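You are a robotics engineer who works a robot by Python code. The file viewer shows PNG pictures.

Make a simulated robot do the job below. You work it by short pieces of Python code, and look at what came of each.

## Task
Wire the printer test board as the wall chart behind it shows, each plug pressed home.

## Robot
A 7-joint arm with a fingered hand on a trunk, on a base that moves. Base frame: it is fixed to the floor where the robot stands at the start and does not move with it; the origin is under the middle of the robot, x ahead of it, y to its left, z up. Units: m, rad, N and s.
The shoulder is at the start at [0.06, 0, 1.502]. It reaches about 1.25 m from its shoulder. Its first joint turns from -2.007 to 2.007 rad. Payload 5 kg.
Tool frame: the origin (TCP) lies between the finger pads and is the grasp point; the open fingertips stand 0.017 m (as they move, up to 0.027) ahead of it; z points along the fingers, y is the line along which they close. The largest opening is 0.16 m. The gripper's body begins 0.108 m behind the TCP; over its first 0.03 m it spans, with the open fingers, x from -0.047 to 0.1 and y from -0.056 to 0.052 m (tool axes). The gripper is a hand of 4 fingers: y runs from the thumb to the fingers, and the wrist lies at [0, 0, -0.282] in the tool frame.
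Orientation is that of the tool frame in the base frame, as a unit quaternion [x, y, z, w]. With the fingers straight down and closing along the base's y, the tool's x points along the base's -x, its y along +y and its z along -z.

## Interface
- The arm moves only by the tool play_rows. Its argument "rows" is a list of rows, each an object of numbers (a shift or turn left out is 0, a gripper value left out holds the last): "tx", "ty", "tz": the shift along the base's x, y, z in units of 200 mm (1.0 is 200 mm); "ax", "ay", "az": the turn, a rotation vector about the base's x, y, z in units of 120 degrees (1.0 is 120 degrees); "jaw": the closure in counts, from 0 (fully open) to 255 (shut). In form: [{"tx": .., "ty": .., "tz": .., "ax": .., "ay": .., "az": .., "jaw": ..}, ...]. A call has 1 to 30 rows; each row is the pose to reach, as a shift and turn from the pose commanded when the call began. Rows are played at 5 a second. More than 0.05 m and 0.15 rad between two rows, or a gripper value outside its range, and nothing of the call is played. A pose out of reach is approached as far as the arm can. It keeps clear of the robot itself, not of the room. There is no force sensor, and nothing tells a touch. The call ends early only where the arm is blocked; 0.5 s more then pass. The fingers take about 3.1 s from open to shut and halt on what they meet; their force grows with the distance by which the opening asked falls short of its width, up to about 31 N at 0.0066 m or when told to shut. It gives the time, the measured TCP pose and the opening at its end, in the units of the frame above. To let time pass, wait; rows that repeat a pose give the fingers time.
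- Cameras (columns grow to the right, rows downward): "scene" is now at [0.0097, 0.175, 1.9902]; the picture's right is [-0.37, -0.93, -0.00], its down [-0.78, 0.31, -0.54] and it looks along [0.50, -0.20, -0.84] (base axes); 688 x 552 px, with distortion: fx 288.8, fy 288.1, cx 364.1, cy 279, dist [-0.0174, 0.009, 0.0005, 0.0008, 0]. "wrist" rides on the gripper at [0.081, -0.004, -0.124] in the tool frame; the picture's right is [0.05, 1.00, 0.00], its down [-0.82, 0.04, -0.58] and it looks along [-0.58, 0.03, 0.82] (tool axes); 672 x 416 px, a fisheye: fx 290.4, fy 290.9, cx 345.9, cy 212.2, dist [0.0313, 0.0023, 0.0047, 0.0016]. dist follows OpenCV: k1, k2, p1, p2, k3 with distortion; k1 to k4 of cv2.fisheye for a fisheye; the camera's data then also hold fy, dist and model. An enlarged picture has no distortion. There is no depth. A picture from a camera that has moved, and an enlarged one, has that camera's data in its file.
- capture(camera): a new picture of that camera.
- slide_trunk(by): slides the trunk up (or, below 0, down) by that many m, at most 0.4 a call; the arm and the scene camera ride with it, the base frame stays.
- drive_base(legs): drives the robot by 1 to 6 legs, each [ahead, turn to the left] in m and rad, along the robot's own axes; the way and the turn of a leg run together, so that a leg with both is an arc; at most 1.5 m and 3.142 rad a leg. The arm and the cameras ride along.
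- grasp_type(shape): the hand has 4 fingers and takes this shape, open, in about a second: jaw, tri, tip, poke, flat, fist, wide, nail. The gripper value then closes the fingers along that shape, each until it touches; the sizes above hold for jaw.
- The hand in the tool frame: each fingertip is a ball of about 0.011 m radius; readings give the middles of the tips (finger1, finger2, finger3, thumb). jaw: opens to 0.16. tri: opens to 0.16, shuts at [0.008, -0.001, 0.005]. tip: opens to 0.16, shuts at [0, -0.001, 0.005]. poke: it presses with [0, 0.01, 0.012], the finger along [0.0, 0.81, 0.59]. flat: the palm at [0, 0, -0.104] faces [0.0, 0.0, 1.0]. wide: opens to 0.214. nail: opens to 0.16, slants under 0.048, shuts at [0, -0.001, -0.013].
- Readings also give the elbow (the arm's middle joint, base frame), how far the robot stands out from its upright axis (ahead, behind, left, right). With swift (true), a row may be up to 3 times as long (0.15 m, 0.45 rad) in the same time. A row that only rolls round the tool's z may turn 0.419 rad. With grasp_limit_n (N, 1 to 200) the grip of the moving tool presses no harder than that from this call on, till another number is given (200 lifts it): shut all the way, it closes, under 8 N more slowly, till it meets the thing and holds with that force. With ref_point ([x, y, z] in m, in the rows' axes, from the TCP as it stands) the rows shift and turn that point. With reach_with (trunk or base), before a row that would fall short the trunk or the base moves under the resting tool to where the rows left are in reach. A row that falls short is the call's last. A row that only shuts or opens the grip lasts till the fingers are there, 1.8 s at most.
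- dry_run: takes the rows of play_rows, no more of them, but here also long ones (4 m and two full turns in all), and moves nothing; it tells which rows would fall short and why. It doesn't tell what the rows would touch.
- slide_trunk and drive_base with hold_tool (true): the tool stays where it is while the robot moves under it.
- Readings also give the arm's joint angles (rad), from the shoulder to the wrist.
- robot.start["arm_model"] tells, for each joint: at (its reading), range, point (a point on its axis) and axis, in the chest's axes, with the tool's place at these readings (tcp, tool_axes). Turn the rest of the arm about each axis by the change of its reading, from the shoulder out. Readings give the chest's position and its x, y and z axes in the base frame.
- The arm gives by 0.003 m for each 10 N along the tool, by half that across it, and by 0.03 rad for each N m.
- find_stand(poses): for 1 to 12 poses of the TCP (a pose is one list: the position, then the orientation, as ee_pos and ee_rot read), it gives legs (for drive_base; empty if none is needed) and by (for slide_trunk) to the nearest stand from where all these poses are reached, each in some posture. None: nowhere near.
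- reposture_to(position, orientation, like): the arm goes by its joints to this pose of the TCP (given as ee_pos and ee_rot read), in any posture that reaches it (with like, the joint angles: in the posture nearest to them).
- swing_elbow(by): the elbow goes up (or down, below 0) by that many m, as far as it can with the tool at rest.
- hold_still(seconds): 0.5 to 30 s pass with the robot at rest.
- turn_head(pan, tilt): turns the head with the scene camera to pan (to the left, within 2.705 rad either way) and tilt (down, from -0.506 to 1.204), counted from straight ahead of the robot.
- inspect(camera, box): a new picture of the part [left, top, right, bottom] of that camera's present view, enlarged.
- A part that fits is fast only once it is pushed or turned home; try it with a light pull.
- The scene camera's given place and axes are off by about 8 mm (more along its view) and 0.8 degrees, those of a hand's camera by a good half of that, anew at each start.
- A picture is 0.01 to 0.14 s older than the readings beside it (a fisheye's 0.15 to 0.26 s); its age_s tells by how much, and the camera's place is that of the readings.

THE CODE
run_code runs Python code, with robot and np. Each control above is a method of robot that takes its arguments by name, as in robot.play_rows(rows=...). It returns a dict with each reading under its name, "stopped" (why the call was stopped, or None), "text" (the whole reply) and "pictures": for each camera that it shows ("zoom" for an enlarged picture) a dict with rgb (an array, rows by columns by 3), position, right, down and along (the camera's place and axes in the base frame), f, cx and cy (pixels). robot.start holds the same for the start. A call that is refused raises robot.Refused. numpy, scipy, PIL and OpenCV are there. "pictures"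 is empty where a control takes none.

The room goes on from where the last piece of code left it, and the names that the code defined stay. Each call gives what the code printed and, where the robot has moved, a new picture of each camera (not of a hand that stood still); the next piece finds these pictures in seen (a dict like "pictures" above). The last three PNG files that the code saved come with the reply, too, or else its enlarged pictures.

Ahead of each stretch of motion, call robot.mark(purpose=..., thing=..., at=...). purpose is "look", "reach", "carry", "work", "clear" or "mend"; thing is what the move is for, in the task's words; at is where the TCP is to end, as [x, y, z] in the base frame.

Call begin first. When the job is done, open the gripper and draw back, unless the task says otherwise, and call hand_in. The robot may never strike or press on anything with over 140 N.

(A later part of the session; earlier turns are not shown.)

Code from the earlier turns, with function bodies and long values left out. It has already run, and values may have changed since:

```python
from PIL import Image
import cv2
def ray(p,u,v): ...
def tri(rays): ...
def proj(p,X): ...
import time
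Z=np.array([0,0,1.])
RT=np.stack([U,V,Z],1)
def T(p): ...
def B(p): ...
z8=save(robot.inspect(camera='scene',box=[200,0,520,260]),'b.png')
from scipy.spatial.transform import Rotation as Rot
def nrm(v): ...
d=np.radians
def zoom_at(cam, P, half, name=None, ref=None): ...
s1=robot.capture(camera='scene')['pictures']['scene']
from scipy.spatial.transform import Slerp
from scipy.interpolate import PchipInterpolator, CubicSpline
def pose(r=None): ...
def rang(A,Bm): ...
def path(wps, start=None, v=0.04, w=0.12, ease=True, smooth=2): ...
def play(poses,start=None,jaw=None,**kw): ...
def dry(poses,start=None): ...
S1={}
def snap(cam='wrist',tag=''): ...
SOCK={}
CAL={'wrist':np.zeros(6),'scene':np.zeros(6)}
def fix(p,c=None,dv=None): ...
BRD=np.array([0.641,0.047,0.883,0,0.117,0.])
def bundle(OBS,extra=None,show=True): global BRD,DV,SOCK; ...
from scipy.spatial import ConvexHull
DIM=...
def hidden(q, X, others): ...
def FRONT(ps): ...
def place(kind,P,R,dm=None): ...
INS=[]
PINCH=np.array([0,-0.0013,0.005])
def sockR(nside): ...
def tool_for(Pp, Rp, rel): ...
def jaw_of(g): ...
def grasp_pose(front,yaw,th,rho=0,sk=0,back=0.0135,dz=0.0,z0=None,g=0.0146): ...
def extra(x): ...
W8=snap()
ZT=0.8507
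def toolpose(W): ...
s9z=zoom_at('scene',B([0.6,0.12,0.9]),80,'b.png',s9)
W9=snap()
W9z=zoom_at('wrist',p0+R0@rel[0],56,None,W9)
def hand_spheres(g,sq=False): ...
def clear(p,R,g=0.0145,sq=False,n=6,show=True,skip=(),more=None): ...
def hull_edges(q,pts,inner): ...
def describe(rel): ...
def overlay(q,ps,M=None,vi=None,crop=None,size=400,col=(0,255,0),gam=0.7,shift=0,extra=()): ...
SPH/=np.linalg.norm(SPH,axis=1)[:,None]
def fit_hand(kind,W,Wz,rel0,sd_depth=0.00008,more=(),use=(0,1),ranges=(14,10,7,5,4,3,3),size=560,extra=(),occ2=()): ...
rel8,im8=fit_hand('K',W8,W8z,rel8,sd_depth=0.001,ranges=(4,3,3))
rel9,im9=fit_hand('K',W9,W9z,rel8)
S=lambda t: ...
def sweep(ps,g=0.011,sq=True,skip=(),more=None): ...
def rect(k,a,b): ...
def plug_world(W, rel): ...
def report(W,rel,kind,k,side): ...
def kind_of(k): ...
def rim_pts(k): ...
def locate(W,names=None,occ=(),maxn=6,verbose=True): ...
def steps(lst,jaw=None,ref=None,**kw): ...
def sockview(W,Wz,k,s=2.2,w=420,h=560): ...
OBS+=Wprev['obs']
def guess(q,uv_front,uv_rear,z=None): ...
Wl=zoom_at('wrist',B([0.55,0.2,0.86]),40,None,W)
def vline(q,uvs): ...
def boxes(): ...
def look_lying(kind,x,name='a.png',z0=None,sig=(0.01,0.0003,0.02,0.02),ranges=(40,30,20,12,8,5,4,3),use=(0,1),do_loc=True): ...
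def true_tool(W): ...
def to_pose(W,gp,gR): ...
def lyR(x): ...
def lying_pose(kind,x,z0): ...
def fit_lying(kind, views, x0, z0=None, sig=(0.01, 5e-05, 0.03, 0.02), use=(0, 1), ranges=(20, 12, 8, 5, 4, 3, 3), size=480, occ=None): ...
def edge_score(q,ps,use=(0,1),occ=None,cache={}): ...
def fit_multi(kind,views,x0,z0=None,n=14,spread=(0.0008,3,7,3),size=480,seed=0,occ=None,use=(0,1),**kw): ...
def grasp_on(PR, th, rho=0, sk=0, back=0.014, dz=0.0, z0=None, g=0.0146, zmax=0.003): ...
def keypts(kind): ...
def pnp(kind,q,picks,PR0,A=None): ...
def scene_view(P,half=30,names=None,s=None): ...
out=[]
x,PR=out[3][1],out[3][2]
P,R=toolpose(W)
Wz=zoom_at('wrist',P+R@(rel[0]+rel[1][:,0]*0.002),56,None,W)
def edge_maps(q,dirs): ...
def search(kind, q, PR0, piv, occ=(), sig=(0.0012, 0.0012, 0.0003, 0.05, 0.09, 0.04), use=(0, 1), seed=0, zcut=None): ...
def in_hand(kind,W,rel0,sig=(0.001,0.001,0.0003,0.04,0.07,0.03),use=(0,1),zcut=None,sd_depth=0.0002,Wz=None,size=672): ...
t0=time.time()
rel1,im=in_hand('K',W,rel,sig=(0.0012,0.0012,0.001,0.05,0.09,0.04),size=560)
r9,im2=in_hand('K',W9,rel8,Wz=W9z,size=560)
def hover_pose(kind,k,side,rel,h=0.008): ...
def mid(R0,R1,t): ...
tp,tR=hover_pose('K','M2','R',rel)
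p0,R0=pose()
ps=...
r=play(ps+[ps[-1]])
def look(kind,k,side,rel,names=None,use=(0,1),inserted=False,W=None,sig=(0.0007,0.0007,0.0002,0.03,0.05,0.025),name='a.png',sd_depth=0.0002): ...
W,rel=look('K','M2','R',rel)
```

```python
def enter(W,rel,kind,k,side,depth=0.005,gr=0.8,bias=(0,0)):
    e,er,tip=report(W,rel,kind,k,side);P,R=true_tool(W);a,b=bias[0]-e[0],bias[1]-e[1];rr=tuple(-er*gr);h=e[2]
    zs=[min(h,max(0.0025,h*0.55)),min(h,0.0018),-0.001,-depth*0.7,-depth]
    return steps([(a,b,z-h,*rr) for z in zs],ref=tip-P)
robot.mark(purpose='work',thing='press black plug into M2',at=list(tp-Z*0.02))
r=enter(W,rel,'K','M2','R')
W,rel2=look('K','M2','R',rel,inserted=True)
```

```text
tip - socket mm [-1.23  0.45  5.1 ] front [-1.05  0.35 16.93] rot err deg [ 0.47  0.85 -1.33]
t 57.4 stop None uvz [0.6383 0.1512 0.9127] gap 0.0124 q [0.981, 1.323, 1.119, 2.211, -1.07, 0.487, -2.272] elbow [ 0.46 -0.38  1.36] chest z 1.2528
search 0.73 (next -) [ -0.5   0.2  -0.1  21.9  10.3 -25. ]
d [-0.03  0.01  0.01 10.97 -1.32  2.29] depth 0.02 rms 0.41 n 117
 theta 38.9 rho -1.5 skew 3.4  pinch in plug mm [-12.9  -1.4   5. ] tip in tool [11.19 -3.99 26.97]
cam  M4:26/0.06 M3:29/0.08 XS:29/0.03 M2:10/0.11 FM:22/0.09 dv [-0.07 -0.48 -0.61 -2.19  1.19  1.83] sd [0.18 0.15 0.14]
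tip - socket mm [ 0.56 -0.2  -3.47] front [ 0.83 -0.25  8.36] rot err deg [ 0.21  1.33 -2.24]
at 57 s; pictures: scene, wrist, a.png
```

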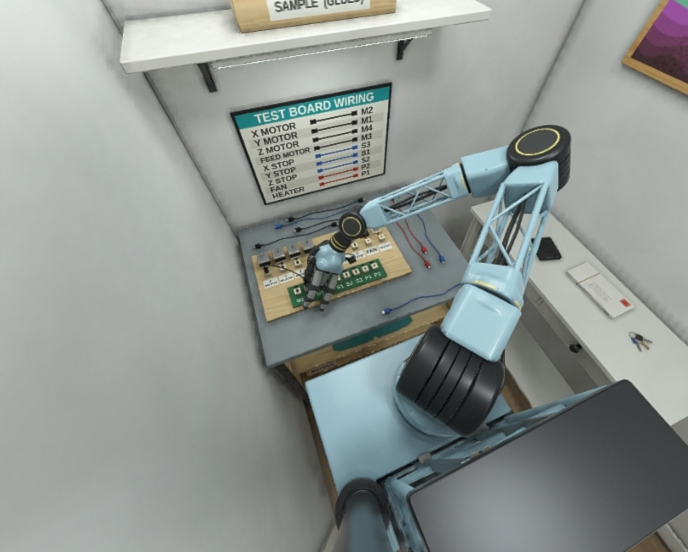

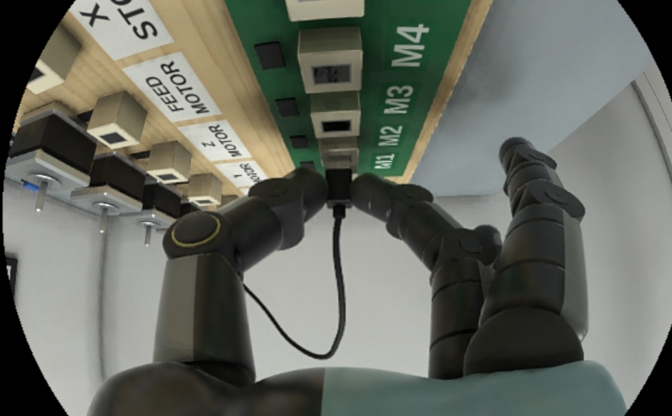

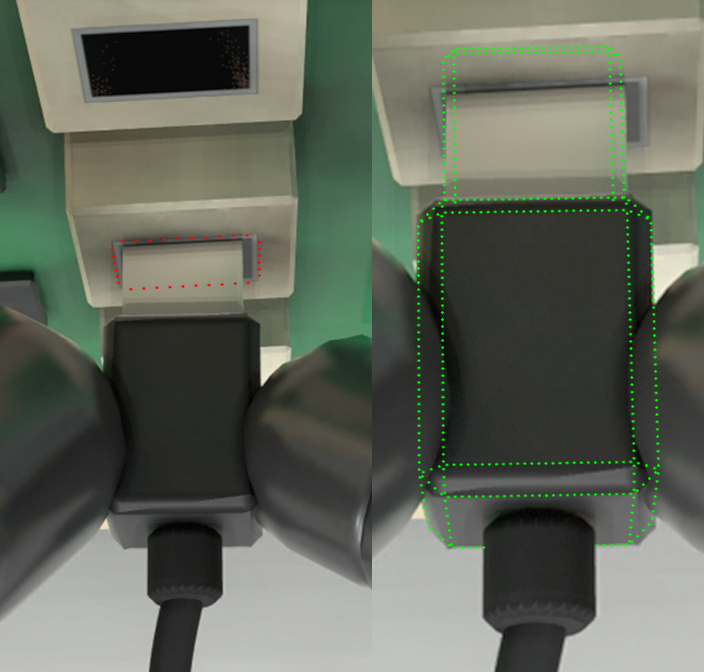

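```python
def press(W,rel,kind,k,side,cmd_off,over=0.0052,pull=0.002,gr=0.6,gl=0.7):
    # cmd_off: how far the aim already lies under the plug's place
    e,er,tip=report(W,rel,kind,k,side);P,R=true_tool(W);Pp,Rp=plug_world(W,rel);f=T(Pp)-SOCK[k]
    a,b=-f[:2]*gl;rr=tuple(-er*gr);rem=f[2]-cmd_off
    zs=[-rem*0.4,-rem*0.8,-rem-over*0.4,-rem-over,-rem-over,-rem-over*0.3,-rem+pull,-rem+pull]
    return steps([(a,b,z,*rr) for z in zs],ref=B(SOCK[k])-P,jaw=255,grasp_limit_n=26)
r=press(W,rel2,'K','M2','R',0.0012)
W,rel3=look('K','M2','R',rel2,inserted=True)
```

```text
tip - socket mm [ 0.56 -0.2  -3.47] front [ 0.83 -0.25  8.36] rot err deg [ 0.21  1.33 -2.24]
t 59.1 stop None uvz [0.638  0.1526 0.905 ] gap 0.0119 q [0.976, 1.335, 1.112, 2.206, -1.082, 0.49, -2.304] elbow [ 0.46 -0.38  1.35] chest z 1.2524
search 0.68 (next 0.67) [ 0.6  0.2  0.   5.  39.8  9.1]
d [  0.14  -0.14  -0.16  14.08   0.2  -10.58] depth -0.21 rms 0.59 n 104
 theta 36.6 rho -0.6 skew 3.2  pinch in plug mm [-13.5  -1.3   4.6] tip in tool [10.98 -3.99 27.57]
cam  M4:28/0.10 M3:30/0.06 FM:28/0.11 ZM:27/0.07 dv [-1.91 -0.15 -0.82 -1.45 -0.39  2.23] sd [0.19 0.17 0.22]
tip - socket mm [  0.21   0.65 -11.94] front [ 0.31  0.16 -0.12] rot err deg [ 2.38  0.52 -1.53]
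at 59 s; pictures: scene, wrist, a.png
```

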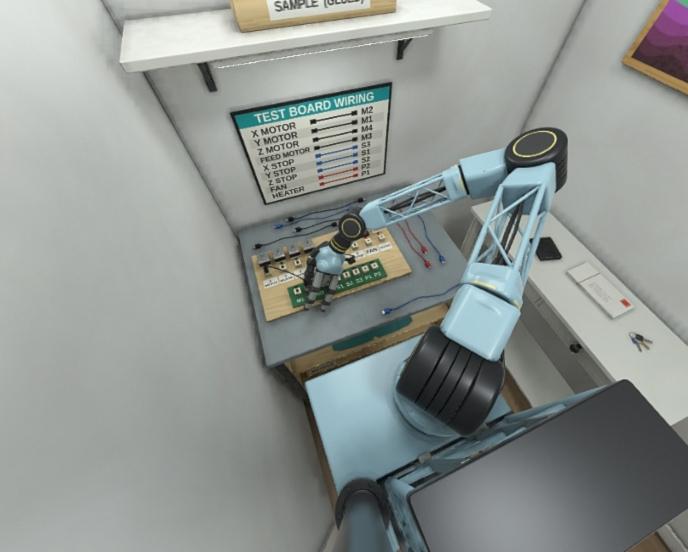

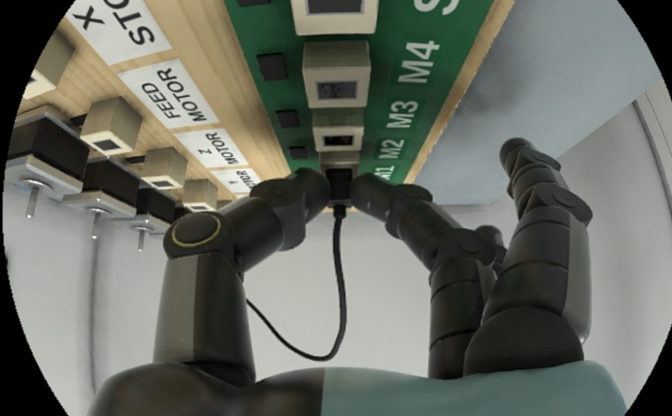

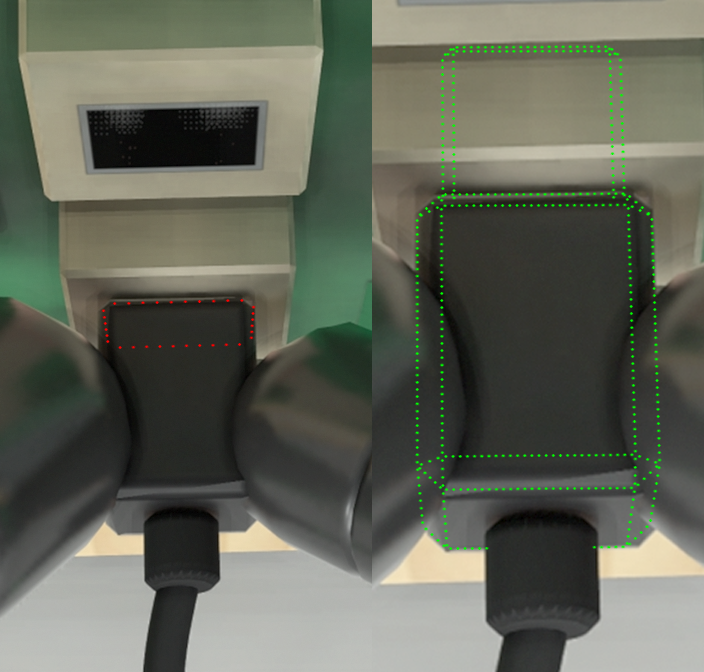

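```python
def release(k,dist=0.06,up=0.025,pull=0.002,side=(0,0,0)):
    INS.append(k);p0,R0=pose();bt=T(-R0[:,2]);side=np.array(side,float)
    robot.mark(purpose='clear',thing=k+' plug',at=list(p0+B(bt*dist+[0,0,up]+side)))
    j=jaw_of(0.021);j2=jaw_of(0.028);o=np.array([0,0,-pull])
    f=lambda t:tuple(o+bt*dist*t+(np.array([0,0,up])+side)*t**1.3)
    r=steps([f(0)+(j,),f(0)+(j,),f(0.13)+(j,),f(0.4)+(j,),f(0.72)+(j2,),f(0.93)+(j2,),f(1)+(j2,)])
    return r
OBS+=W['obs']
r=release('M2')
W=snap();s=snap('scene');sz=zoom_at('scene',B([0.7,0.2,0.93]),57,'b.png',s)
ARCH1=(W,fix(sz))
```

```text
t 61.0 stop None uvz [0.6389 0.1138 0.9777] gap 0.0279 q [1.11, 1.292, 1.265, 2.225, -0.944, 0.639, -2.386] elbow [ 0.4  -0.41  1.38] chest z 1.2527
at 61 s; pictures: scene, wrist, b.png
```

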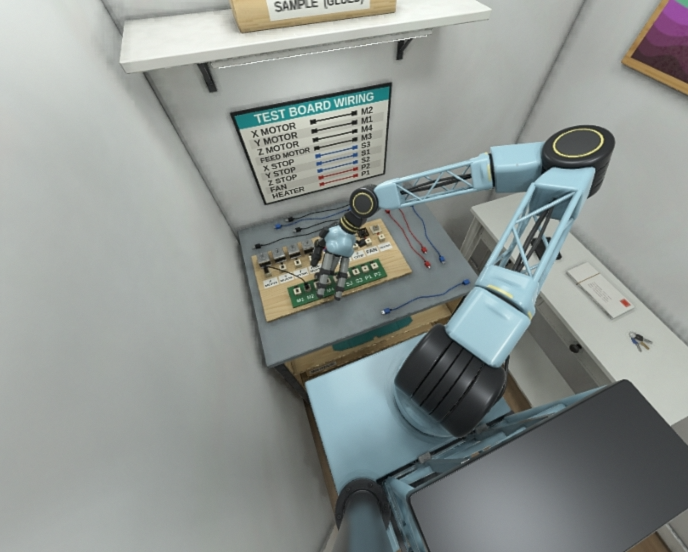

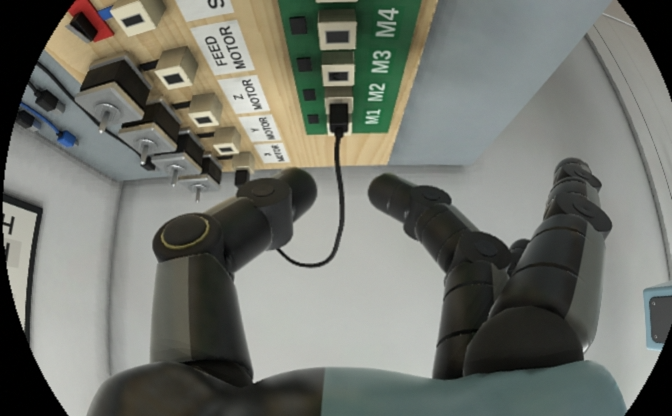

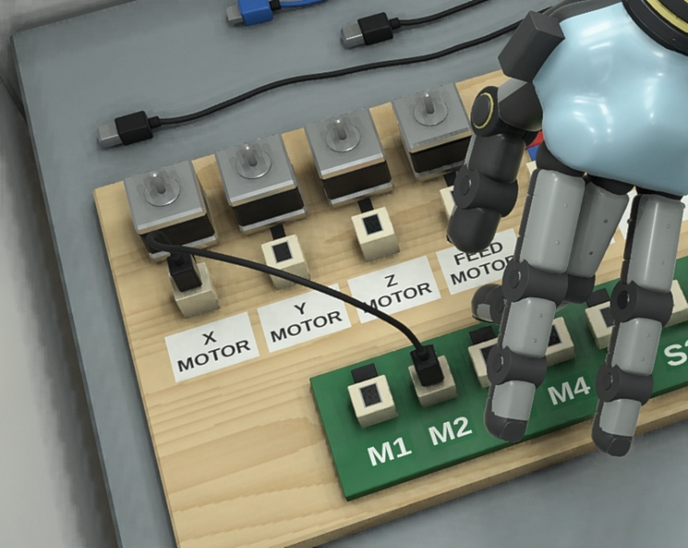

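```python
open('rod.py','w').write('''
import numpy as np
from scipy.spatial.transform import Rotation as Rot
from scipy.linalg import cho_factor, cho_solve
N=14;LC=0.283;SL=LC/N;BOOT=0.0259
FLIP=np.diag([-1.,-1,1])
def skew(v):
    S=np.zeros(v.shape[:-1]+(3,3));S[...,0,1]=-v[...,2];S[...,0,2]=v[...,1];S[...,1,0]=v[...,2];S[...,1,2]=-v[...,0];S[...,2,0]=-v[...,1];S[...,2,1]=v[...,0];return S
class Rod:
    # table frame; frames R[0..N-1] segments, R[N] free plug; x along the cable
    def __init__(s,P,R,l=0.08,lp=0.1,mu=0.6,gj=0.8,boxes=None,blade=(0.0118,0.0058,0.004)):
        s.w=0.25;s.EI=s.w*l**3;s.mg=s.w*lp;s.mu=mu;s.gj=gj;s.P=np.array(P,float);s.R0=np.array(R,float)
        s.R=np.array([s.R0@FLIP]*(N+1));s.setboxes(boxes);s.sph=None;s.goal=None
        s.pv=np.array([(x,y*.0066,z*.0071) for x in(.0075,.0245) for y in(1,-1) for z in(1,-1)]+[(x,y*.0074,z*.006) for x in(.0075,.0245) for y in(1,-1) for z in(1,-1)]+[(BOOT+blade[0],y*blade[1],z*blade[2]) for y in(1,-1) for z in(1,-1)])
        s.own=np.r_[np.repeat(np.arange(N),2),np.full(len(s.pv),N)];s.rad=np.r_[np.full(2*N,0.002),np.zeros(len(s.pv))]
        s.anchor=np.full((len(s.own),3),np.nan)
    def setboxes(s,b): s.lo=np.array([x[0] for x in b],float);s.hi=np.array([x[1] for x in b],float)
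    def nodes(s): return s.P-s.R0[:,0]*BOOT+np.r_[np.zeros((1,3)),np.cumsum(s.R[:N,:,0]*SL,0)]
    def pts(s,X): return np.r_[np.stack([X[:-1]*.5+X[1:]*.5,X[1:]],1).reshape(-1,3),X[N]+s.pv@s.R[N].T]
    def plug(s): return s.nodes()[N]+s.R[N][:,0]*BOOT,s.R[N]
    def contacts(s,Y):
        q=np.maximum(s.lo[None]-Y[:,None],Y[:,None]-s.hi[None]);o=np.maximum(q,0);do=np.linalg.norm(o,axis=2);dd=do+np.minimum(q.max(2),0);k=dd.argmin(1);a=np.arange(len(Y))
        q=q[a,k];o=o[a,k];do=do[a,k];dd=dd[a,k];sg=np.sign(Y-(s.lo[k]+s.hi[k])/2)
        n=np.where(do[:,None]>1e-9,o/np.maximum(do,1e-9)[:,None],np.eye(3)[q.argmax(1)])*sg;hand=np.zeros(len(Y),bool)
        if s.sph is not None:
            C,r=s.sph;D=Y[:,None]-C[None];dn=np.linalg.norm(D,axis=2);d2=dn-r[None];k=d2.argmin(1);hand=d2[a,k]<dd
            n=np.where(hand[:,None],D[a,k]/dn[a,k][:,None],n);dd=np.minimum(dd,d2[a,k])
        return dd-s.rad,n,hand
    def step(s,damp=1.0):
        X=s.nodes();Y=s.pts(X);prev=np.r_[(s.R0@FLIP)[None],s.R[:-1]]
        phi=Rot.from_matrix(np.einsum('nji,njk->nik',prev,s.R)).as_rotvec();kk=np.full(N+1,s.EI/SL);kk[[0,-1]]*=2
        Kl=np.array([s.gj,1,1.]);g=-np.einsum('nij,nj->ni',s.R,phi*Kl*kk[:,None])
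        H=np.zeros((N+1,3,N+1,3));a=np.arange(N+1);H[a,:,a,:]=np.einsum('nij,j,nkj->nik',s.R,Kl,s.R)*kk[:,None,None]*1.5;H=H.reshape(3*N+3,-1)
        F=np.zeros_like(Y);F[:2*N,2]=-s.w*SL/2;F[2*N:2*N+16,2]=-s.mg/16
        Kp=np.tile(np.eye(3)*0.04*damp,(len(Y),1,1))
        dd,n,hand=s.contacts(Y);kc=150.;kt=40.;act=dd<0.0002;fn=np.where(act,np.maximum(-dd,0)*kc,0);nn=n[:,:,None]*n[:,None,:];Pt=np.eye(3)-nn
        s.anchor[~act|hand]=np.nan;new=np.isnan(s.anchor[:,0]);s.anchor[new]=Y[new]
        ut=np.einsum('nij,nj->ni',Pt,Y-s.anchor);ul=np.linalg.norm(ut,axis=1)+1e-12;lim=s.mu*fn/kt;sc=np.minimum(1,lim/ul);s.anchor=Y-ut*sc[:,None]
        F+=n*fn[:,None]-kt*ut*sc[:,None];Kp+=nn*(kc*np.where(dd<0,1,np.where(act,0.3,0)))[:,None,None]+Pt*(kt*sc*(fn>0)*~hand)[:,None,None]
        s.fh=float(fn[hand].sum());s.handpts=np.where(hand&(fn>0))[0]
        if s.goal is not None:
            tg=s.goal[0]-s.goal[1][:,0]*BOOT+s.pv@s.goal[1].T;F[2*N:]+=20*(tg-Y[2*N:]);Kp[2*N:]+=20*np.eye(3)
        J=-skew(Y[:,None]-X[None])*(a[None]<=s.own[:,None])[:,:,None,None];J=J.transpose(0,2,1,3).reshape(len(Y),3,-1)
        s.F=F.sum(0);Jf=J.reshape(-1,3*N+3);H+=Jf.T@(Kp@J).reshape(-1,3*N+3);H+=np.eye(3*N+3)*np.linalg.norm(s.F)*SL*2
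        dl=cho_solve(cho_factor(H),g.ravel()+Jf.T@F.ravel());mv=np.linalg.norm(J@dl,axis=1).max();dl*=min(1,0.0015/(mv+1e-12),0.15/(np.abs(dl).max()+1e-12))
        s.R=Rot.from_rotvec(np.cumsum(dl.reshape(-1,3),0)).as_matrix()@s.R;return mv
    def move(s,P,R):
        # shift the held plug, bending the rod as little as possible
        X=s.nodes();Y=s.pts(X);s.P=np.array(P,float);s.R0=np.array(R,float);X2=s.nodes();Y2=s.pts(X2);a=np.arange(N+1)
        dd,n,hand=s.contacts(Y);wt=np.where((dd<0.0005)&~hand,3.,0.03)
        J=-skew(Y2[:,None]-X2[None])*(a[None]<=s.own[:,None])[:,:,None,None];J=(J.transpose(0,2,1,3)*wt[:,None,None,None]).reshape(-1,3*N+3)
        dl=np.linalg.solve(J.T@J+np.eye(3*N+3)*2e-4,J.T@((Y-Y2)*wt[:,None]).ravel());s.R=Rot.from_rotvec(np.cumsum(dl.reshape(-1,3),0)).as_matrix()@s.R
    def settle(s,n=300,tol=2e-6):
        for i in range(n):
            if s.step()<tol: break
''')
import importlib,sys;sys.path.insert(0,'.');import rod;importlib.reload(rod)
from rod import Rod
def envboxes():
    return [(np.array(v[0],float),np.array(v[1],float)) for k,v in boxes().items() if not k.startswith('sw')]
def plugT(p,R,rel): return T(p+R@rel[0]),RT.T@R@rel[1]
def handT(p,R,g=0.011,sq=True):
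    nm,c,r=hand_spheres(g,sq);m=np.array([not(k.startswith('th') or k.startswith('f2')) or k[2:] not in('tip','d') for k in nm]);return T(p+c@R.T)[m],r[m]
def run_rod(rd,poses,rel,hand=True,it=6,log=None,static=None):
    prev=getattr(rd,'tool',poses[0])
    for p,R in poses:
        n=max(1,int(max(np.linalg.norm(p-prev[0])/0.002,rang(R,prev[1])/0.02)));sl=Slerp([0,1],Rot.from_matrix([prev[1],R]))
        for i in range(1,n+1):
            pp=prev[0]+(p-prev[0])*i/n;RR=sl(i/n).as_matrix()
            sp=[handT(pp,RR)] if hand else [];sp+=[static] if static is not None else []
            rd.sph=(np.concatenate([a[0] for a in sp]),np.concatenate([a[1] for a in sp])) if sp else None
            rd.move(*plugT(pp,RR,rel))
            for _ in range(it): rd.step()
        prev=(p,R)
        if log is not None: log.append((rd.nodes().copy(),rd.plug(),rd.fh,np.linalg.norm(rd.F),pp,RR))
    rd.tool=prev
def pstate(rd):
    P,R=rd.plug();return 'front %s yaw %.0f pitch %.0f wide-tilt %.0f apex %.3f'%(np.round(P,3),np.degrees(np.arctan2(R[1,0],R[0,0])),-np.degrees(np.arcsin(R[2,0])),np.degrees(np.arcsin(abs(R[2,1]))),rd.nodes()[:,2].max())
INS0=list(INS);INS.clear();EB=envboxes();INS.extend(INS0)
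g0=toolpose(W8);w9=toolpose(W9);tpx=hover_pose('K','XM','R',rel9,-0.012);S=lambda t:mid(w9[1],tpx[1],t)
H1=path([(g0[0]+B([0,0.01,0.06]),g0[1]),w9],g0);H2=path([(B([0.585,-0.075,0.97]),S(0.05)),(B([0.675,-0.03,0.97]),S(0.3)),(B([0.745,0.07,0.97]),S(0.6)),(B([0.768,0.18,0.96]),S(0.9)),(tpx[0]+Z*0.036,tpx[1]),tpx],w9)
def trial(l,lp,mu):
    rd=Rod(*plugT(*g0,rel9),l=l,lp=lp,mu=mu,boxes=EB);rd.settle(100);run_rod(rd,[g0]+H1,rel9,hand=False);rd.settle();a=pstate(rd);X1=rd.nodes().copy()
    run_rod(rd,H2,rel9,hand=False);rd.settle();print(l,lp,mu,'|',a,'|',pstate(rd));return X1,rd
t0=time.time();out={}
for l,lp,mu in[(0.06,0.1,0.6),(0.08,0.1,0.6),(0.1,0.1,0.6),(0.08,0.25,0.6)]: out[l,lp,mu]=trial(l,lp,mu)
print(time.time()-t0)
```

```text
0.06 0.1 0.6 | front [0.487 0.215 0.86 ] yaw 129 pitch -7 wide-tilt 0 apex 1.009 | front [0.515 0.158 0.858] yaw -166 pitch 6 wide-tilt 84 apex 0.946
0.08 0.1 0.6 | front [0.486 0.229 0.858] yaw 163 pitch 6 wide-tilt 84 apex 1.012 | front [0.526 0.167 0.858] yaw -152 pitch 7 wide-tilt 83 apex 0.956
0.1 0.1 0.6 | front [0.493 0.25  0.862] yaw 165 pitch 32 wide-tilt 32 apex 1.019 | front [0.534 0.183 0.862] yaw -147 pitch 36 wide-tilt 54 apex 0.970
0.08 0.25 0.6 | front [0.484 0.214 0.858] yaw 160 pitch 0 wide-tilt 1 apex 1.012 | front [0.525 0.161 0.858] yaw -155 pitch 6 wide-tilt 84 apex 0.954
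20.33207392692566
at 61 s; pictures: none, as the robot has not moved
```

```python
import os;print(os.cpu_count())
szX=fix(zoom_at('scene',B([0.64,0.24,0.87]),62,None,s));ptsX=np.array([(210,103),(190,90),(175,110),(169,180),(178,250),(210,310),(260,352),(320,373),(368,391)],float)
wX=dict(W9);wX.update({k:Wl[k] for k in('position','right','down','along')});wX=fix(wX);ptsW=np.array([(339,140),(340,165),(355,180),(420,184),(460,175),(500,143),(540,100),(578,77)],float)
pts9=np.array([(318,167),(280,197),(245,230),(222,275),(213,330),(210,385),(203,425)],float);q9=fix(s9z)
def cerr(q,X,pts):
    Xd=CubicSpline(np.arange(len(X)),X)(np.linspace(0,len(X)-1,300))@RT.T;uv=proj(q,Xd);dd=np.linalg.norm(uv[None]-pts[:,None],axis=2);k=dd.argmin(1)
    return dd.min(1)/q['f']*np.linalg.norm(Xd[k]-q['position'],axis=1)*1000
def trial(l,lp,mu,gj,pr=True):
    rd=Rod(*plugT(*g0,rel9),l=l,lp=lp,mu=mu,gj=gj,boxes=EB);rd.settle(60);run_rod(rd,[g0]+H1,rel9,hand=False,it=4);rd.settle(150);a=pstate(rd);X1=rd.nodes().copy();P1=rd.plug()[0]
    run_rod(rd,H2,rel9,hand=False,it=4);rd.settle(150);X2=rd.nodes();P2,R2=rd.plug()
    e=[cerr(q9,X1,pts9).mean(),cerr(szX,X2,ptsX).mean(),cerr(wX,X2,ptsW).mean(),np.linalg.norm(P1[:2]-[0.506,0.26])*1000,np.linalg.norm(P2[:2]-[0.536,0.216])*1000]
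    if pr: print(l,lp,mu,gj,np.round(e),'|',a[20:],'|',pstate(rd))
    return sum(e)
t0=time.time()
for prm in [(0.1,0.3,0.3,0.8),(0.1,0.3,0.3,0.3),(0.12,0.4,0.3,0.5),(0.12,0.6,0.3,0.5),(0.1,0.3,0.6,0.3),(0.09,0.15,0.3,0.3),(0.12,0.6,0.15,0.5),(0.14,1.0,0.3,0.5),(0.1,0.2,0.15,0.5),(0.1,0.3,0.3,0.1)]: trial(*prm)
print(time.time()-t0)
```

```text
2
0.1 0.3 0.3 0.8 [ 7. 36.  7. 20. 32.] | .858] yaw 158 pitch 18 wide-tilt 3 apex 1.017 | front [0.532 0.184 0.86 ] yaw -140 pitch 19 wide-tilt 71 apex 0.965
0.1 0.3 0.3 0.3 [ 8. 23.  5. 22. 23.] | .858] yaw 159 pitch 18 wide-tilt 1 apex 1.017 | front [0.531 0.194 0.857] yaw -135 pitch 14 wide-tilt 0 apex 0.959
0.12 0.4 0.3 0.5 [ 2. 50. 15. 10. 33.] | .862] yaw 151 pitch 46 wide-tilt 3 apex 1.023 | front [0.543 0.184 0.863] yaw -150 pitch 44 wide-tilt 46 apex 0.976
0.12 0.6 0.3 0.5 [ 3. 49. 13. 14. 33.] | .861] yaw 159 pitch 38 wide-tilt 4 apex 1.022 | front [0.538 0.183 0.862] yaw -150 pitch 36 wide-tilt 54 apex 0.973
0.1 0.3 0.6 0.3 [11. 29.  5. 36. 30.] | .857] yaw 169 pitch 16 wide-tilt 2 apex 1.017 | front [0.526 0.188 0.857] yaw -140 pitch 14 wide-tilt 0 apex 0.958
0.09 0.15 0.3 0.3 [12. 22.  4. 28. 25.] | .857] yaw 158 pitch 14 wide-tilt 0 apex 1.015 | front [0.53  0.191 0.857] yaw -134 pitch 13 wide-tilt 0 apex 0.955
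0.12 0.6 0.15 0.5 [ 2. 48. 11. 13. 34.] | .86 ] yaw 147 pitch 35 wide-tilt 2 apex 1.020 | front [0.533 0.183 0.861] yaw -151 pitch 32 wide-tilt 58 apex 0.970
0.14 1.0 0.3 0.5 [ 3. 51. 13. 14. 35.] | .861] yaw 157 pitch 51 wide-tilt 7 apex 1.026 | front [0.542 0.182 0.862] yaw -152 pitch 40 wide-tilt 50 apex 0.975
0.1 0.2 0.15 0.5 [ 4. 46.  4. 18. 38.] | .859] yaw 145 pitch 27 wide-tilt 1 apex 1.017 | front [0.517 0.183 0.86 ] yaw -154 pitch 19 wide-tilt 71 apex 0.959
0.1 0.3 0.3 0.1 [ 7. 21.  6. 23. 21.] | .858] yaw 160 pitch 18 wide-tilt 1 apex 1.017 | front [0.534 0.195 0.857] yaw -133 pitch 14 wide-tilt 0 apex 0.959
43.63787770271301
at 61 s; pictures: 284_zoom.png
```

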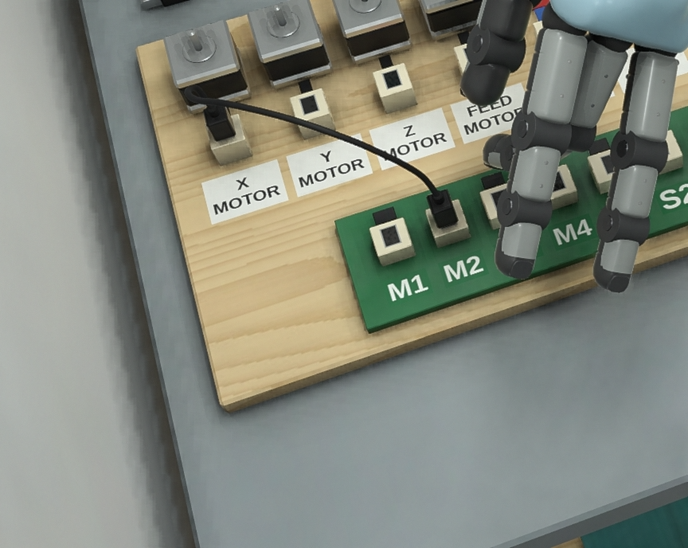

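```python
PRM=dict(l=0.1,lp=0.3,mu=0.3,gj=0.3)
def plot_logs(items,name='a.png'):
    tiles=[]
    for title,log,rd in items:
        sc=700;im=np.full((470,520,3),255,np.uint8);f=lambda p:(int((0.38-p[1])*sc),int((1.04-p[0])*sc))
        for k,(lo,hi) in boxes().items():
            if 'wall' not in k: cv2.rectangle(im,f(lo),f(hi),(170,170,170),1)
        for i,(X,(P,R),fh,F,pp,RR) in enumerate(log):
            if i%max(1,len(log)//10)==0: t=i/len(log);cv2.polylines(im,[np.array([f(x) for x in np.r_[X,[P]]])],False,(int(220-100*t),int(220-100*t),255),1,cv2.LINE_AA)
        X=rd.nodes();P,R=rd.plug();cv2.polylines(im,[np.array([f(x) for x in X])],False,(255,0,0),2,cv2.LINE_AA);cv2.line(im,f(X[-1]),f(P+R[:,0]*0.012),(0,0,0),5)
        cv2.putText(im,title,(5,15),0,0.5,(0,0,0),1);tiles.append(im)
    while len(tiles)%3 and len(tiles)>3: tiles.append(np.full_like(tiles[0],255))
    Image.fromarray(np.vstack([np.hstack(tiles[i:i+3]) for i in range(0,len(tiles),3)])).save(name)
def sim_first(front,wp_fn,k,th=38,title='',prm=None,yaw=-90,static=None):
    gp,gR,Pp,Rp=grasp_pose(front,d(yaw),d(th),0,0);rel=(gR.T@(Pp-gp),gR.T@Rp)
    hp=hover_pose('K',k,'R',rel,0.008);hm=hover_pose('K',k,'R',rel,-0.012)
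    wps=[(B(w[:3]),Rot.from_rotvec(Z*d(w[4] if len(w)>4 else 0)).as_matrix()@mid(gR,hp[1],w[3])) for w in wp_fn]+[hp,hm]
    ps=path(wps,(gp,gR));rd=Rod(*plugT(gp,gR,rel),boxes=envboxes(),**(prm or PRM));rd.settle(60);log=[]
    run_rod(rd,[(gp,gR)]+ps,rel,it=4,log=log,static=static);rd.settle(150);a=pstate(rd);rd.sph=static;rd.settle(400)
    print(title,'|',a,'| free:',pstate(rd),'maxF %.2f'%max(l[3] for l in log));return title,log,rd
its=[sim_first((0.50,-0.285),[(0.51,-0.26,0.92,0.1),(0.57,-0.1,0.96,0.6),(0.575,0.1,0.96,1),(0.585,0.19,0.94,1)],'M1',title='A'),
 sim_first((0.50,-0.285),[(0.51,-0.26,0.92,0.1),(0.56,-0.12,1.05,0.6),(0.57,0.05,1.05,1),(0.57,0.17,0.97,1),(0.59,0.19,0.94,1)],'M1',title='A high'),
 sim_first((0.51,-0.13),[(0.51,-0.1,0.95,0.1),(0.52,-0.02,1.12,0.6),(0.53,0.03,1.1,1),(0.56,0.15,1.0,1),(0.59,0.19,0.94,1)],'M1',title='B hang'),
 sim_first((0.51,-0.2),[(0.52,-0.19,0.93,0.1),(0.62,-0.1,0.97,0.5),(0.7,0.05,1.0,1),(0.68,0.17,1.05,1),(0.645,0.19,0.98,1)],'M1',title='C over'),
 sim_first((0.51,-0.2),[(0.52,-0.19,0.93,0.1),(0.65,-0.11,0.97,0.4),(0.74,0.0,0.97,0.8),(0.765,0.1,0.96,1)],'ZM',title='dev ZM'),
 sim_first((0.51,-0.3),[(0.52,-0.28,0.93,0.1),(0.6,-0.18,0.97,0.4),(0.66,-0.05,0.97,0.8),(0.65,0.05,0.96,1)],'M4',title='con M4')]
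plot_logs(its)
```

```text
A | front [0.469 0.103 0.857] yaw -100 pitch 13 wide-tilt 0 apex 0.963 | free: front [0.469 0.103 0.857] yaw -100 pitch 13 wide-tilt 0 apex 0.963 maxF 0.06
A high | front [0.494 0.091 0.858] yaw -90 pitch 7 wide-tilt 83 apex 0.959 | free: front [0.494 0.091 0.858] yaw -90 pitch 7 wide-tilt 83 apex 0.959 maxF 0.26
B hang | front [0.535 0.182 0.857] yaw -102 pitch 1 wide-tilt 0 apex 0.961 | free: front [0.535 0.182 0.857] yaw -102 pitch 1 wide-tilt 0 apex 0.961 maxF 0.15
C over | front [0.514 0.132 0.859] yaw -23 pitch 14 wide-tilt 76 apex 0.954 | free: front [0.517 0.14  0.858] yaw -84 pitch 6 wide-tilt 84 apex 0.962 maxF 0.53
dev ZM | front [0.53  0.128 0.857] yaw -138 pitch 14 wide-tilt 0 apex 0.960 | free: front [0.53  0.128 0.857] yaw -138 pitch 14 wide-tilt 0 apex 0.960 maxF 0.09
con M4 | front [0.486 0.061 0.857] yaw -102 pitch 13 wide-tilt 1 apex 0.965 | free: front [0.486 0.061 0.857] yaw -102 pitch 13 wide-tilt 1 apex 0.965 maxF 0.06
at 61 s; pictures: a.png
```

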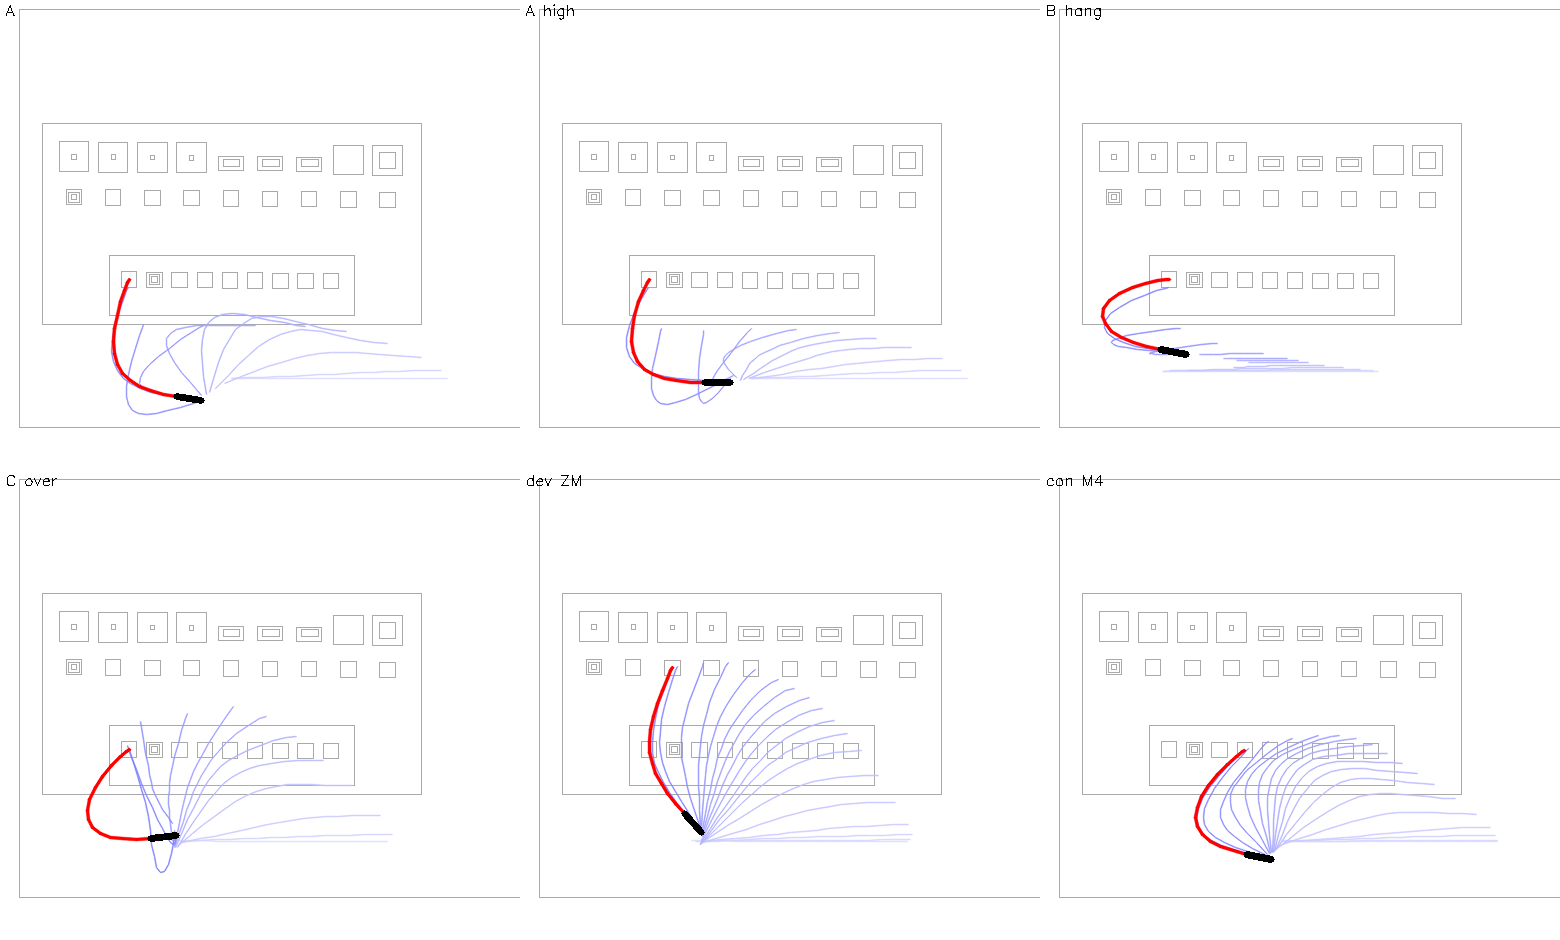

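```python
bundle(OBS,extra,show=False);print(CAL['wrist']*1000,BRD)
fW=lambda p,v: fix(p,None,DV.get(v))
def best_view(P):
    c=[(np.abs((proj(fW(p,'S1'),B(P))-[344,274])/[344,274]).max(),k) for k,p in S1.items()];return fW(S1[min(c)[1]],'S1')
DIM['B'][3:6]=[0.009,0.0117,0.0045]
init={'K1R':('K',(0.908,-0.042),-90),'K1L':('K',(0.914,0.296),90),'K2R':('K',(0.933,-0.211),-90),'K2L':('K',(0.938,0.126),90),'B1R':('B',(0.965,-0.138),-92),'B1L':('B',(0.986,0.198),88),'K3R':('K',(1.0,-0.197),-92),'K3L':('K',(1.005,0.14),90),
 'B0L':('B',(0.466,-0.054),90),'B0R':('B',(0.462,-0.392),-90),'B2N':('B',(0.577,-0.35),175),'B2F':('B',(0.912,-0.385),-3),'R1N':('R',(0.575,-0.288),180),'R1F':('R',(0.912,-0.269),0),'R2N':('R',(0.641,-0.31),178),'R2F':('R',(0.978,-0.322),-3)}
LOOSE={};tiles=[]
for k,(kd,fr,yw) in init.items():
    q=best_view([*fr,0.858]);best=None
    for du in(-0.003,0,0.003):
        for dv_ in(-0.003,0,0.003):
            try: x,PR,rms,M=fit_lying(kd,[q],[fr[0]+du,fr[1]+dv_,0,d(yw),0,0],sig=(0.01,0.00002,0.0005,0.0005),use=(0,),ranges=(20,12,8))
            except Exception: continue
            sc=edge_score(q,place(kd,*PR),(0,))
            if best is None or sc>best[0]: best=(sc,x,PR)
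    LOOSE[k]=(kd,best[1]);print(k,best[1][:2],round(np.degrees(best[1][3])));tiles.append(overlay(q,place(kd,*best[2]),size=180,crop=42))
Image.fromarray(np.vstack([np.hstack(tiles[:8]),np.hstack(tiles[8:])])).save('a.png')
```

```text
[ 1.0928  4.1373 -4.8807 -0.1672  0.3202 -3.9983] [ 0.6392  0.0515  0.8874 -0.0085  0.117  -0.    ]
K1R [ 0.9094 -0.0396] -91
K1L [0.9142 0.296 ] 89
K2R [ 0.935  -0.2091] -90
K2L [0.9387 0.1266] 89
B1R [ 0.9664 -0.137 ] -94
B1L [0.9873 0.1981] 87
K3R [ 1.0015 -0.1951] -91
K3L [1.0064 0.1406] 89
B0L [ 0.4658 -0.055 ] 90
B0R [ 0.4619 -0.3905] -91
B2N [ 0.5757 -0.3502] 173
B2F [ 0.9097 -0.3843] -6
R1N [ 0.5755 -0.2889] 183
R1F [ 0.9105 -0.2672] 4
R2N [ 0.6412 -0.3098] 178
R2F [ 0.977  -0.3198] -2
at 61 s; pictures: a.png
```

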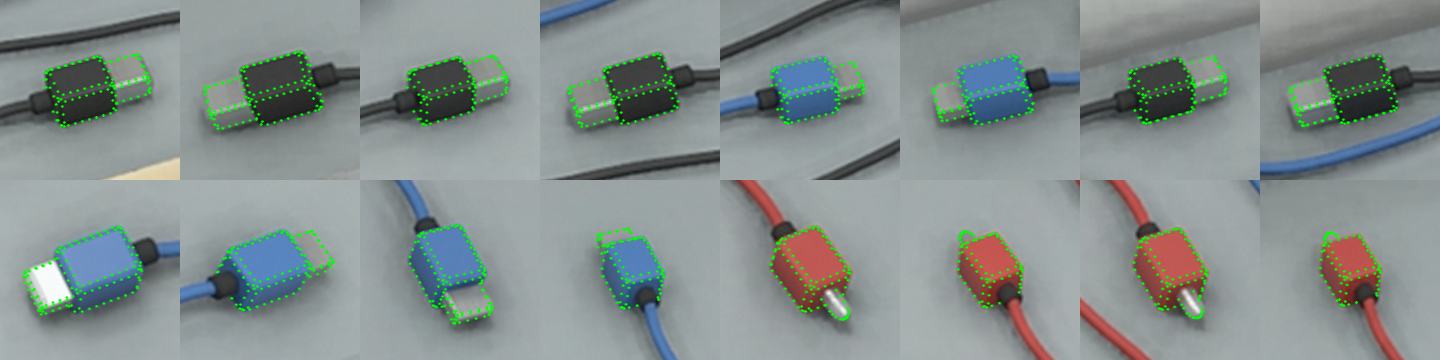

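```python
def tr2(nm,*obs):
    x,e=tri([ray(fix(p),*uv) for p,uv in obs]); print(nm,T(x),np.round(np.array(e)*1000,1))
s0=robot.start['pictures']['scene']
tr2('shelf FL bottom',(z8,(106,295)),(s1,(124,72)));tr2('bracket',(z8,(202,293)),(s1,(213,92)));tr2('lamp',(z8,(214,292)),(s1,(218,68)))
def loose_boxes(skip=()):
    out={}
    for k,(kd,x) in LOOSE.items():
        if k in skip: continue
        ps=place(kd,*lying_pose(kd,x,ZT));X=T(ps[0]);out[k]=(X.min(0),X.max(0));X=T(ps[1]);out[k+'b']=(X.min(0),X.max(0))
    return out
x=LOOSE['K2R'][1]
for th,rho,sk in[(90,3,-12),(100,3,-12),(100,3,-16),(95,4,-18),(105,3,-15)]:
    gp,gR,Pp,Rp=grasp_pose(x[:2],x[3],d(th),d(rho),d(sk),back=0.010,dz=0.0005);print(th,rho,sk);clear(gp,gR,0.022,n=6,more=loose_boxes(['K2R']))
```

```text
shelf FL bottom [0.8094 0.3497 1.509 ] [0.8 0.8]
bracket [1.0481 0.233  1.3551] [0.2 0.2]
lamp [0.8242 0.1979 1.4873] [5.4 5.4]
90 3 -12
   [(-0.7, 'f3d', 'heat2'), (0.5, 'thtip', 'table'), (3.1, 'f2tip', 'table'), (6.9, 'f3tip', 'heat'), (12.9, 'f3tip', 'board'), (15.3, 'thdip', 'K3R')]
100 3 -12
   [(0.5, 'thtip', 'table'), (3.1, 'f2tip', 'table'), (3.8, 'f3tip', 'heat2'), (12.2, 'f3tip', 'heat'), (14.5, 'thdip', 'K3R'), (14.8, 'wj', 'backwall')]
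100 3 -16
   [(0.5, 'thtip', 'table'), (3.1, 'f2tip', 'table'), (10.9, 'f3dip', 'heat2'), (12.1, 'wj', 'backwall'), (14.3, 'thdip', 'K3R'), (15.1, 'f3tip', 'heat')]
95 4 -18
   [(0.5, 'thtip', 'table'), (3.8, 'f2tip', 'table'), (10.9, 'f3dip', 'heat2'), (13.5, 'wj', 'backwall'), (14.7, 'thdip', 'K3R'), (16.4, 'f3tip', 'heat')]
105 3 -15
   [(0.5, 'thtip', 'table'), (3.1, 'f2tip', 'table'), (6.9, 'wj', 'backwall'), (12.7, 'f3tip', 'heat2'), (13.8, 'thdip', 'K3R'), (16.4, 'thdip', 'K3Rb')]
at 61 s; pictures: none, as the robot has not moved
```

```python
def arm_check(ps,q0=None,q3=None):
    # rough: wrist and forearm against shelf
    w=np.array([T(p-R[:,2]*0.282) for p,R in ps]);m=w[:,0]>0.72
    print('  wrist max z near shelf',np.round(w[m,2].max(),3) if m.any() else None,'max u',np.round(w[:,0].max(),3),'max v',np.round(w[:,1].max(),3))
gp,gR,Pp,Rp=grasp_pose(x[:2],x[3],d(98),d(2),d(-16),back=0.010,dz=0.0008)
relx=(gR.T@(Pp-gp),gR.T@Rp)
def by_plug(rel,uvz,yaw=-90,pitch=0,roll=0): return tool_for(B(uvz),lyR([0,0,0,d(yaw),d(pitch),d(roll)]),rel)
def transfer_wps(rel,st,end=(0.515,-0.295),vmid=-0.13):
    return [by_plug(rel,(st[0]-0.001,st[1]+0.004,0.895)),by_plug(rel,(st[0]-0.015,st[1]*0.5+vmid*0.5,1.0),pitch=10),by_plug(rel,(0.885,vmid,1.10),pitch=25),by_plug(rel,(0.76,vmid,1.15),pitch=30),
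            by_plug(rel,(0.58,end[1]+0.19,1.14),pitch=30),by_plug(rel,(end[0],end[1]+0.175,1.06),pitch=15),by_plug(rel,(end[0],end[1]+0.07,0.96),pitch=0),by_plug(rel,(end[0],end[1]+0.008,0.885)),by_plug(rel,(end[0],end[1],ZT+0.008))]
ps=path(transfer_wps(relx,x[:2]),(gp,gR));print(len(ps));arm_check(ps)
rd=Rod(*plugT(gp,gR,relx),boxes=envboxes(),**PRM);rd.settle(60);log=[];run_rod(rd,[(gp,gR)]+ps,relx,it=4,log=log);rd.settle(200);print(pstate(rd))
print([np.round(l[1][0],2).tolist() for l in log[::2]])
p0,R0=pose()
pa=path([(B([0.74,0.0,1.03]),mid(R0,gR,0.45)),(B([0.89,-0.16,0.98]),mid(R0,gR,0.95)),(gp+Z*0.05,gR),(gp+Z*0.028,gR)]);sweep(pa,0.024,False);arm_check(pa);dry(pa)
robot.mark(purpose='reach',thing='plug of a black lead behind the board',at=list(gp))
r=play(pa+[pa[-1]],jaw=jaw_of(0.024))
def look_lying(kind,x,z0=None,sig=(0.002,0.002,0.0003,0.01,0.02,0.06),name='a.png',loc=True,free=False,W=None):
    z0=ZT if z0 is None else z0;W=W or snap();PR=lying_pose(kind,x,z0);c=PR[0]-PR[1][:,0]*0.006
    Wz=zoom_at('wrist',c,56,None,W);W['z']=Wz
    if loc: locate(W)
    q=fix(Wz,None,W.get('dv'));P,R=toolpose(W);ft=np.array(W['rd']['fingertips']);occ=[P+R@ft[3]+SPH*0.014,P+R@ft[1]+SPH*0.012]
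    PR=search(kind,q,PR,c,occ,sig);PR=search(kind,q,PR,PR[0]-PR[1][:,0]*0.006,occ,(0.0007,0.0007,sig[2],sig[3],sig[4],0.03),seed=1)
    e=Rot.from_matrix(RT.T@PR[1]).as_euler('ZYX');lift=min(p[:,2].min() for p in place(kind,*PR)[:2])-z0
    x2=np.array([*T(PR[0])[:2],0,*e]);print('plug front',T(PR[0]),'yaw,pitch,roll',np.round(np.degrees(e),1),'lift mm %.1f'%(lift*1000))
    Image.fromarray(np.hstack([cv2.resize(Wz['rgb'],(420,420),interpolation=cv2.INTER_AREA),overlay(q,place(kind,*PR),size=420)])).save(name)
    return W,x2,PR
W,x,PR=look_lying('K',x)
```

```text
26
  wrist max z near shelf 1.389 max u 0.953 max v -0.214
front [ 0.641 -0.002  0.88 ] yaw 27 pitch -4 wide-tilt 6 apex 0.878
[[0.94, 0.13, 0.86], [0.94, 0.13, 0.86], [0.94, 0.12, 0.86], [0.93, 0.09, 0.86], [0.89, -0.0, 0.86], [0.79, -0.03, 0.89], [0.71, -0.02, 0.89], [0.65, -0.01, 0.89], [0.65, -0.01, 0.89], [0.64, -0.0, 0.88], [0.64, -0.0, 0.88], [0.64, -0.0, 0.88], [0.64, -0.0, 0.88], [0.64, -0.0, 0.88]]
  min clearance [((19.3, 'wj', 'backwall'), 13), ((19.3, 'wj', 'backwall'), 14), ((21.4, 'wj', 'backwall'), 12)]
  wrist max z near shelf 1.289 max u 0.954 max v -0.07
would fall short: row 13, 14, 15 (row 13: joint 7 at its end (1 is at the shoulder); short by 0.02 m and 0.017 rad; another posture of the arm reaches the last pose; with reach_with the robot looks for a place from which the rows are in reach)
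fingertips at the last pose, as now bent (base frame): [[0.759, -0.417, 0.91], [0.855, -0.376, 0.891], [0.757, -0.357, 0.915], [0.905, -0.372, 0.892]]
t 64.6 stop None uvz [ 0.9201 -0.1892  0.9554] gap 0.024 q [0.895, 1.574, 1.532, 1.279, -1.408, 1.546, -3.026] elbow [ 0.5  -0.36  1.25] chest z 1.2529
 err mm [-14.3  10.7  58.1] rot [ 0.0179  0.0038 -0.0064]
cam  dv [0. 0. 0. 0. 0. 0.] sd [1. 1. 1.]
search 0.69 (next 0.68) [  0.2  -1.1  -0.    4.3 -36.3  -4.9]
search 0.74 (next -) [  0.2  -0.   -0.    5.  -19.9   2.4]
plug front [ 0.936  -0.2094  0.858 ] yaw,pitch,roll [-90.4  -3.2   0.5] lift mm -0.9
at 65 s; pictures: scene, wrist, a.png
```

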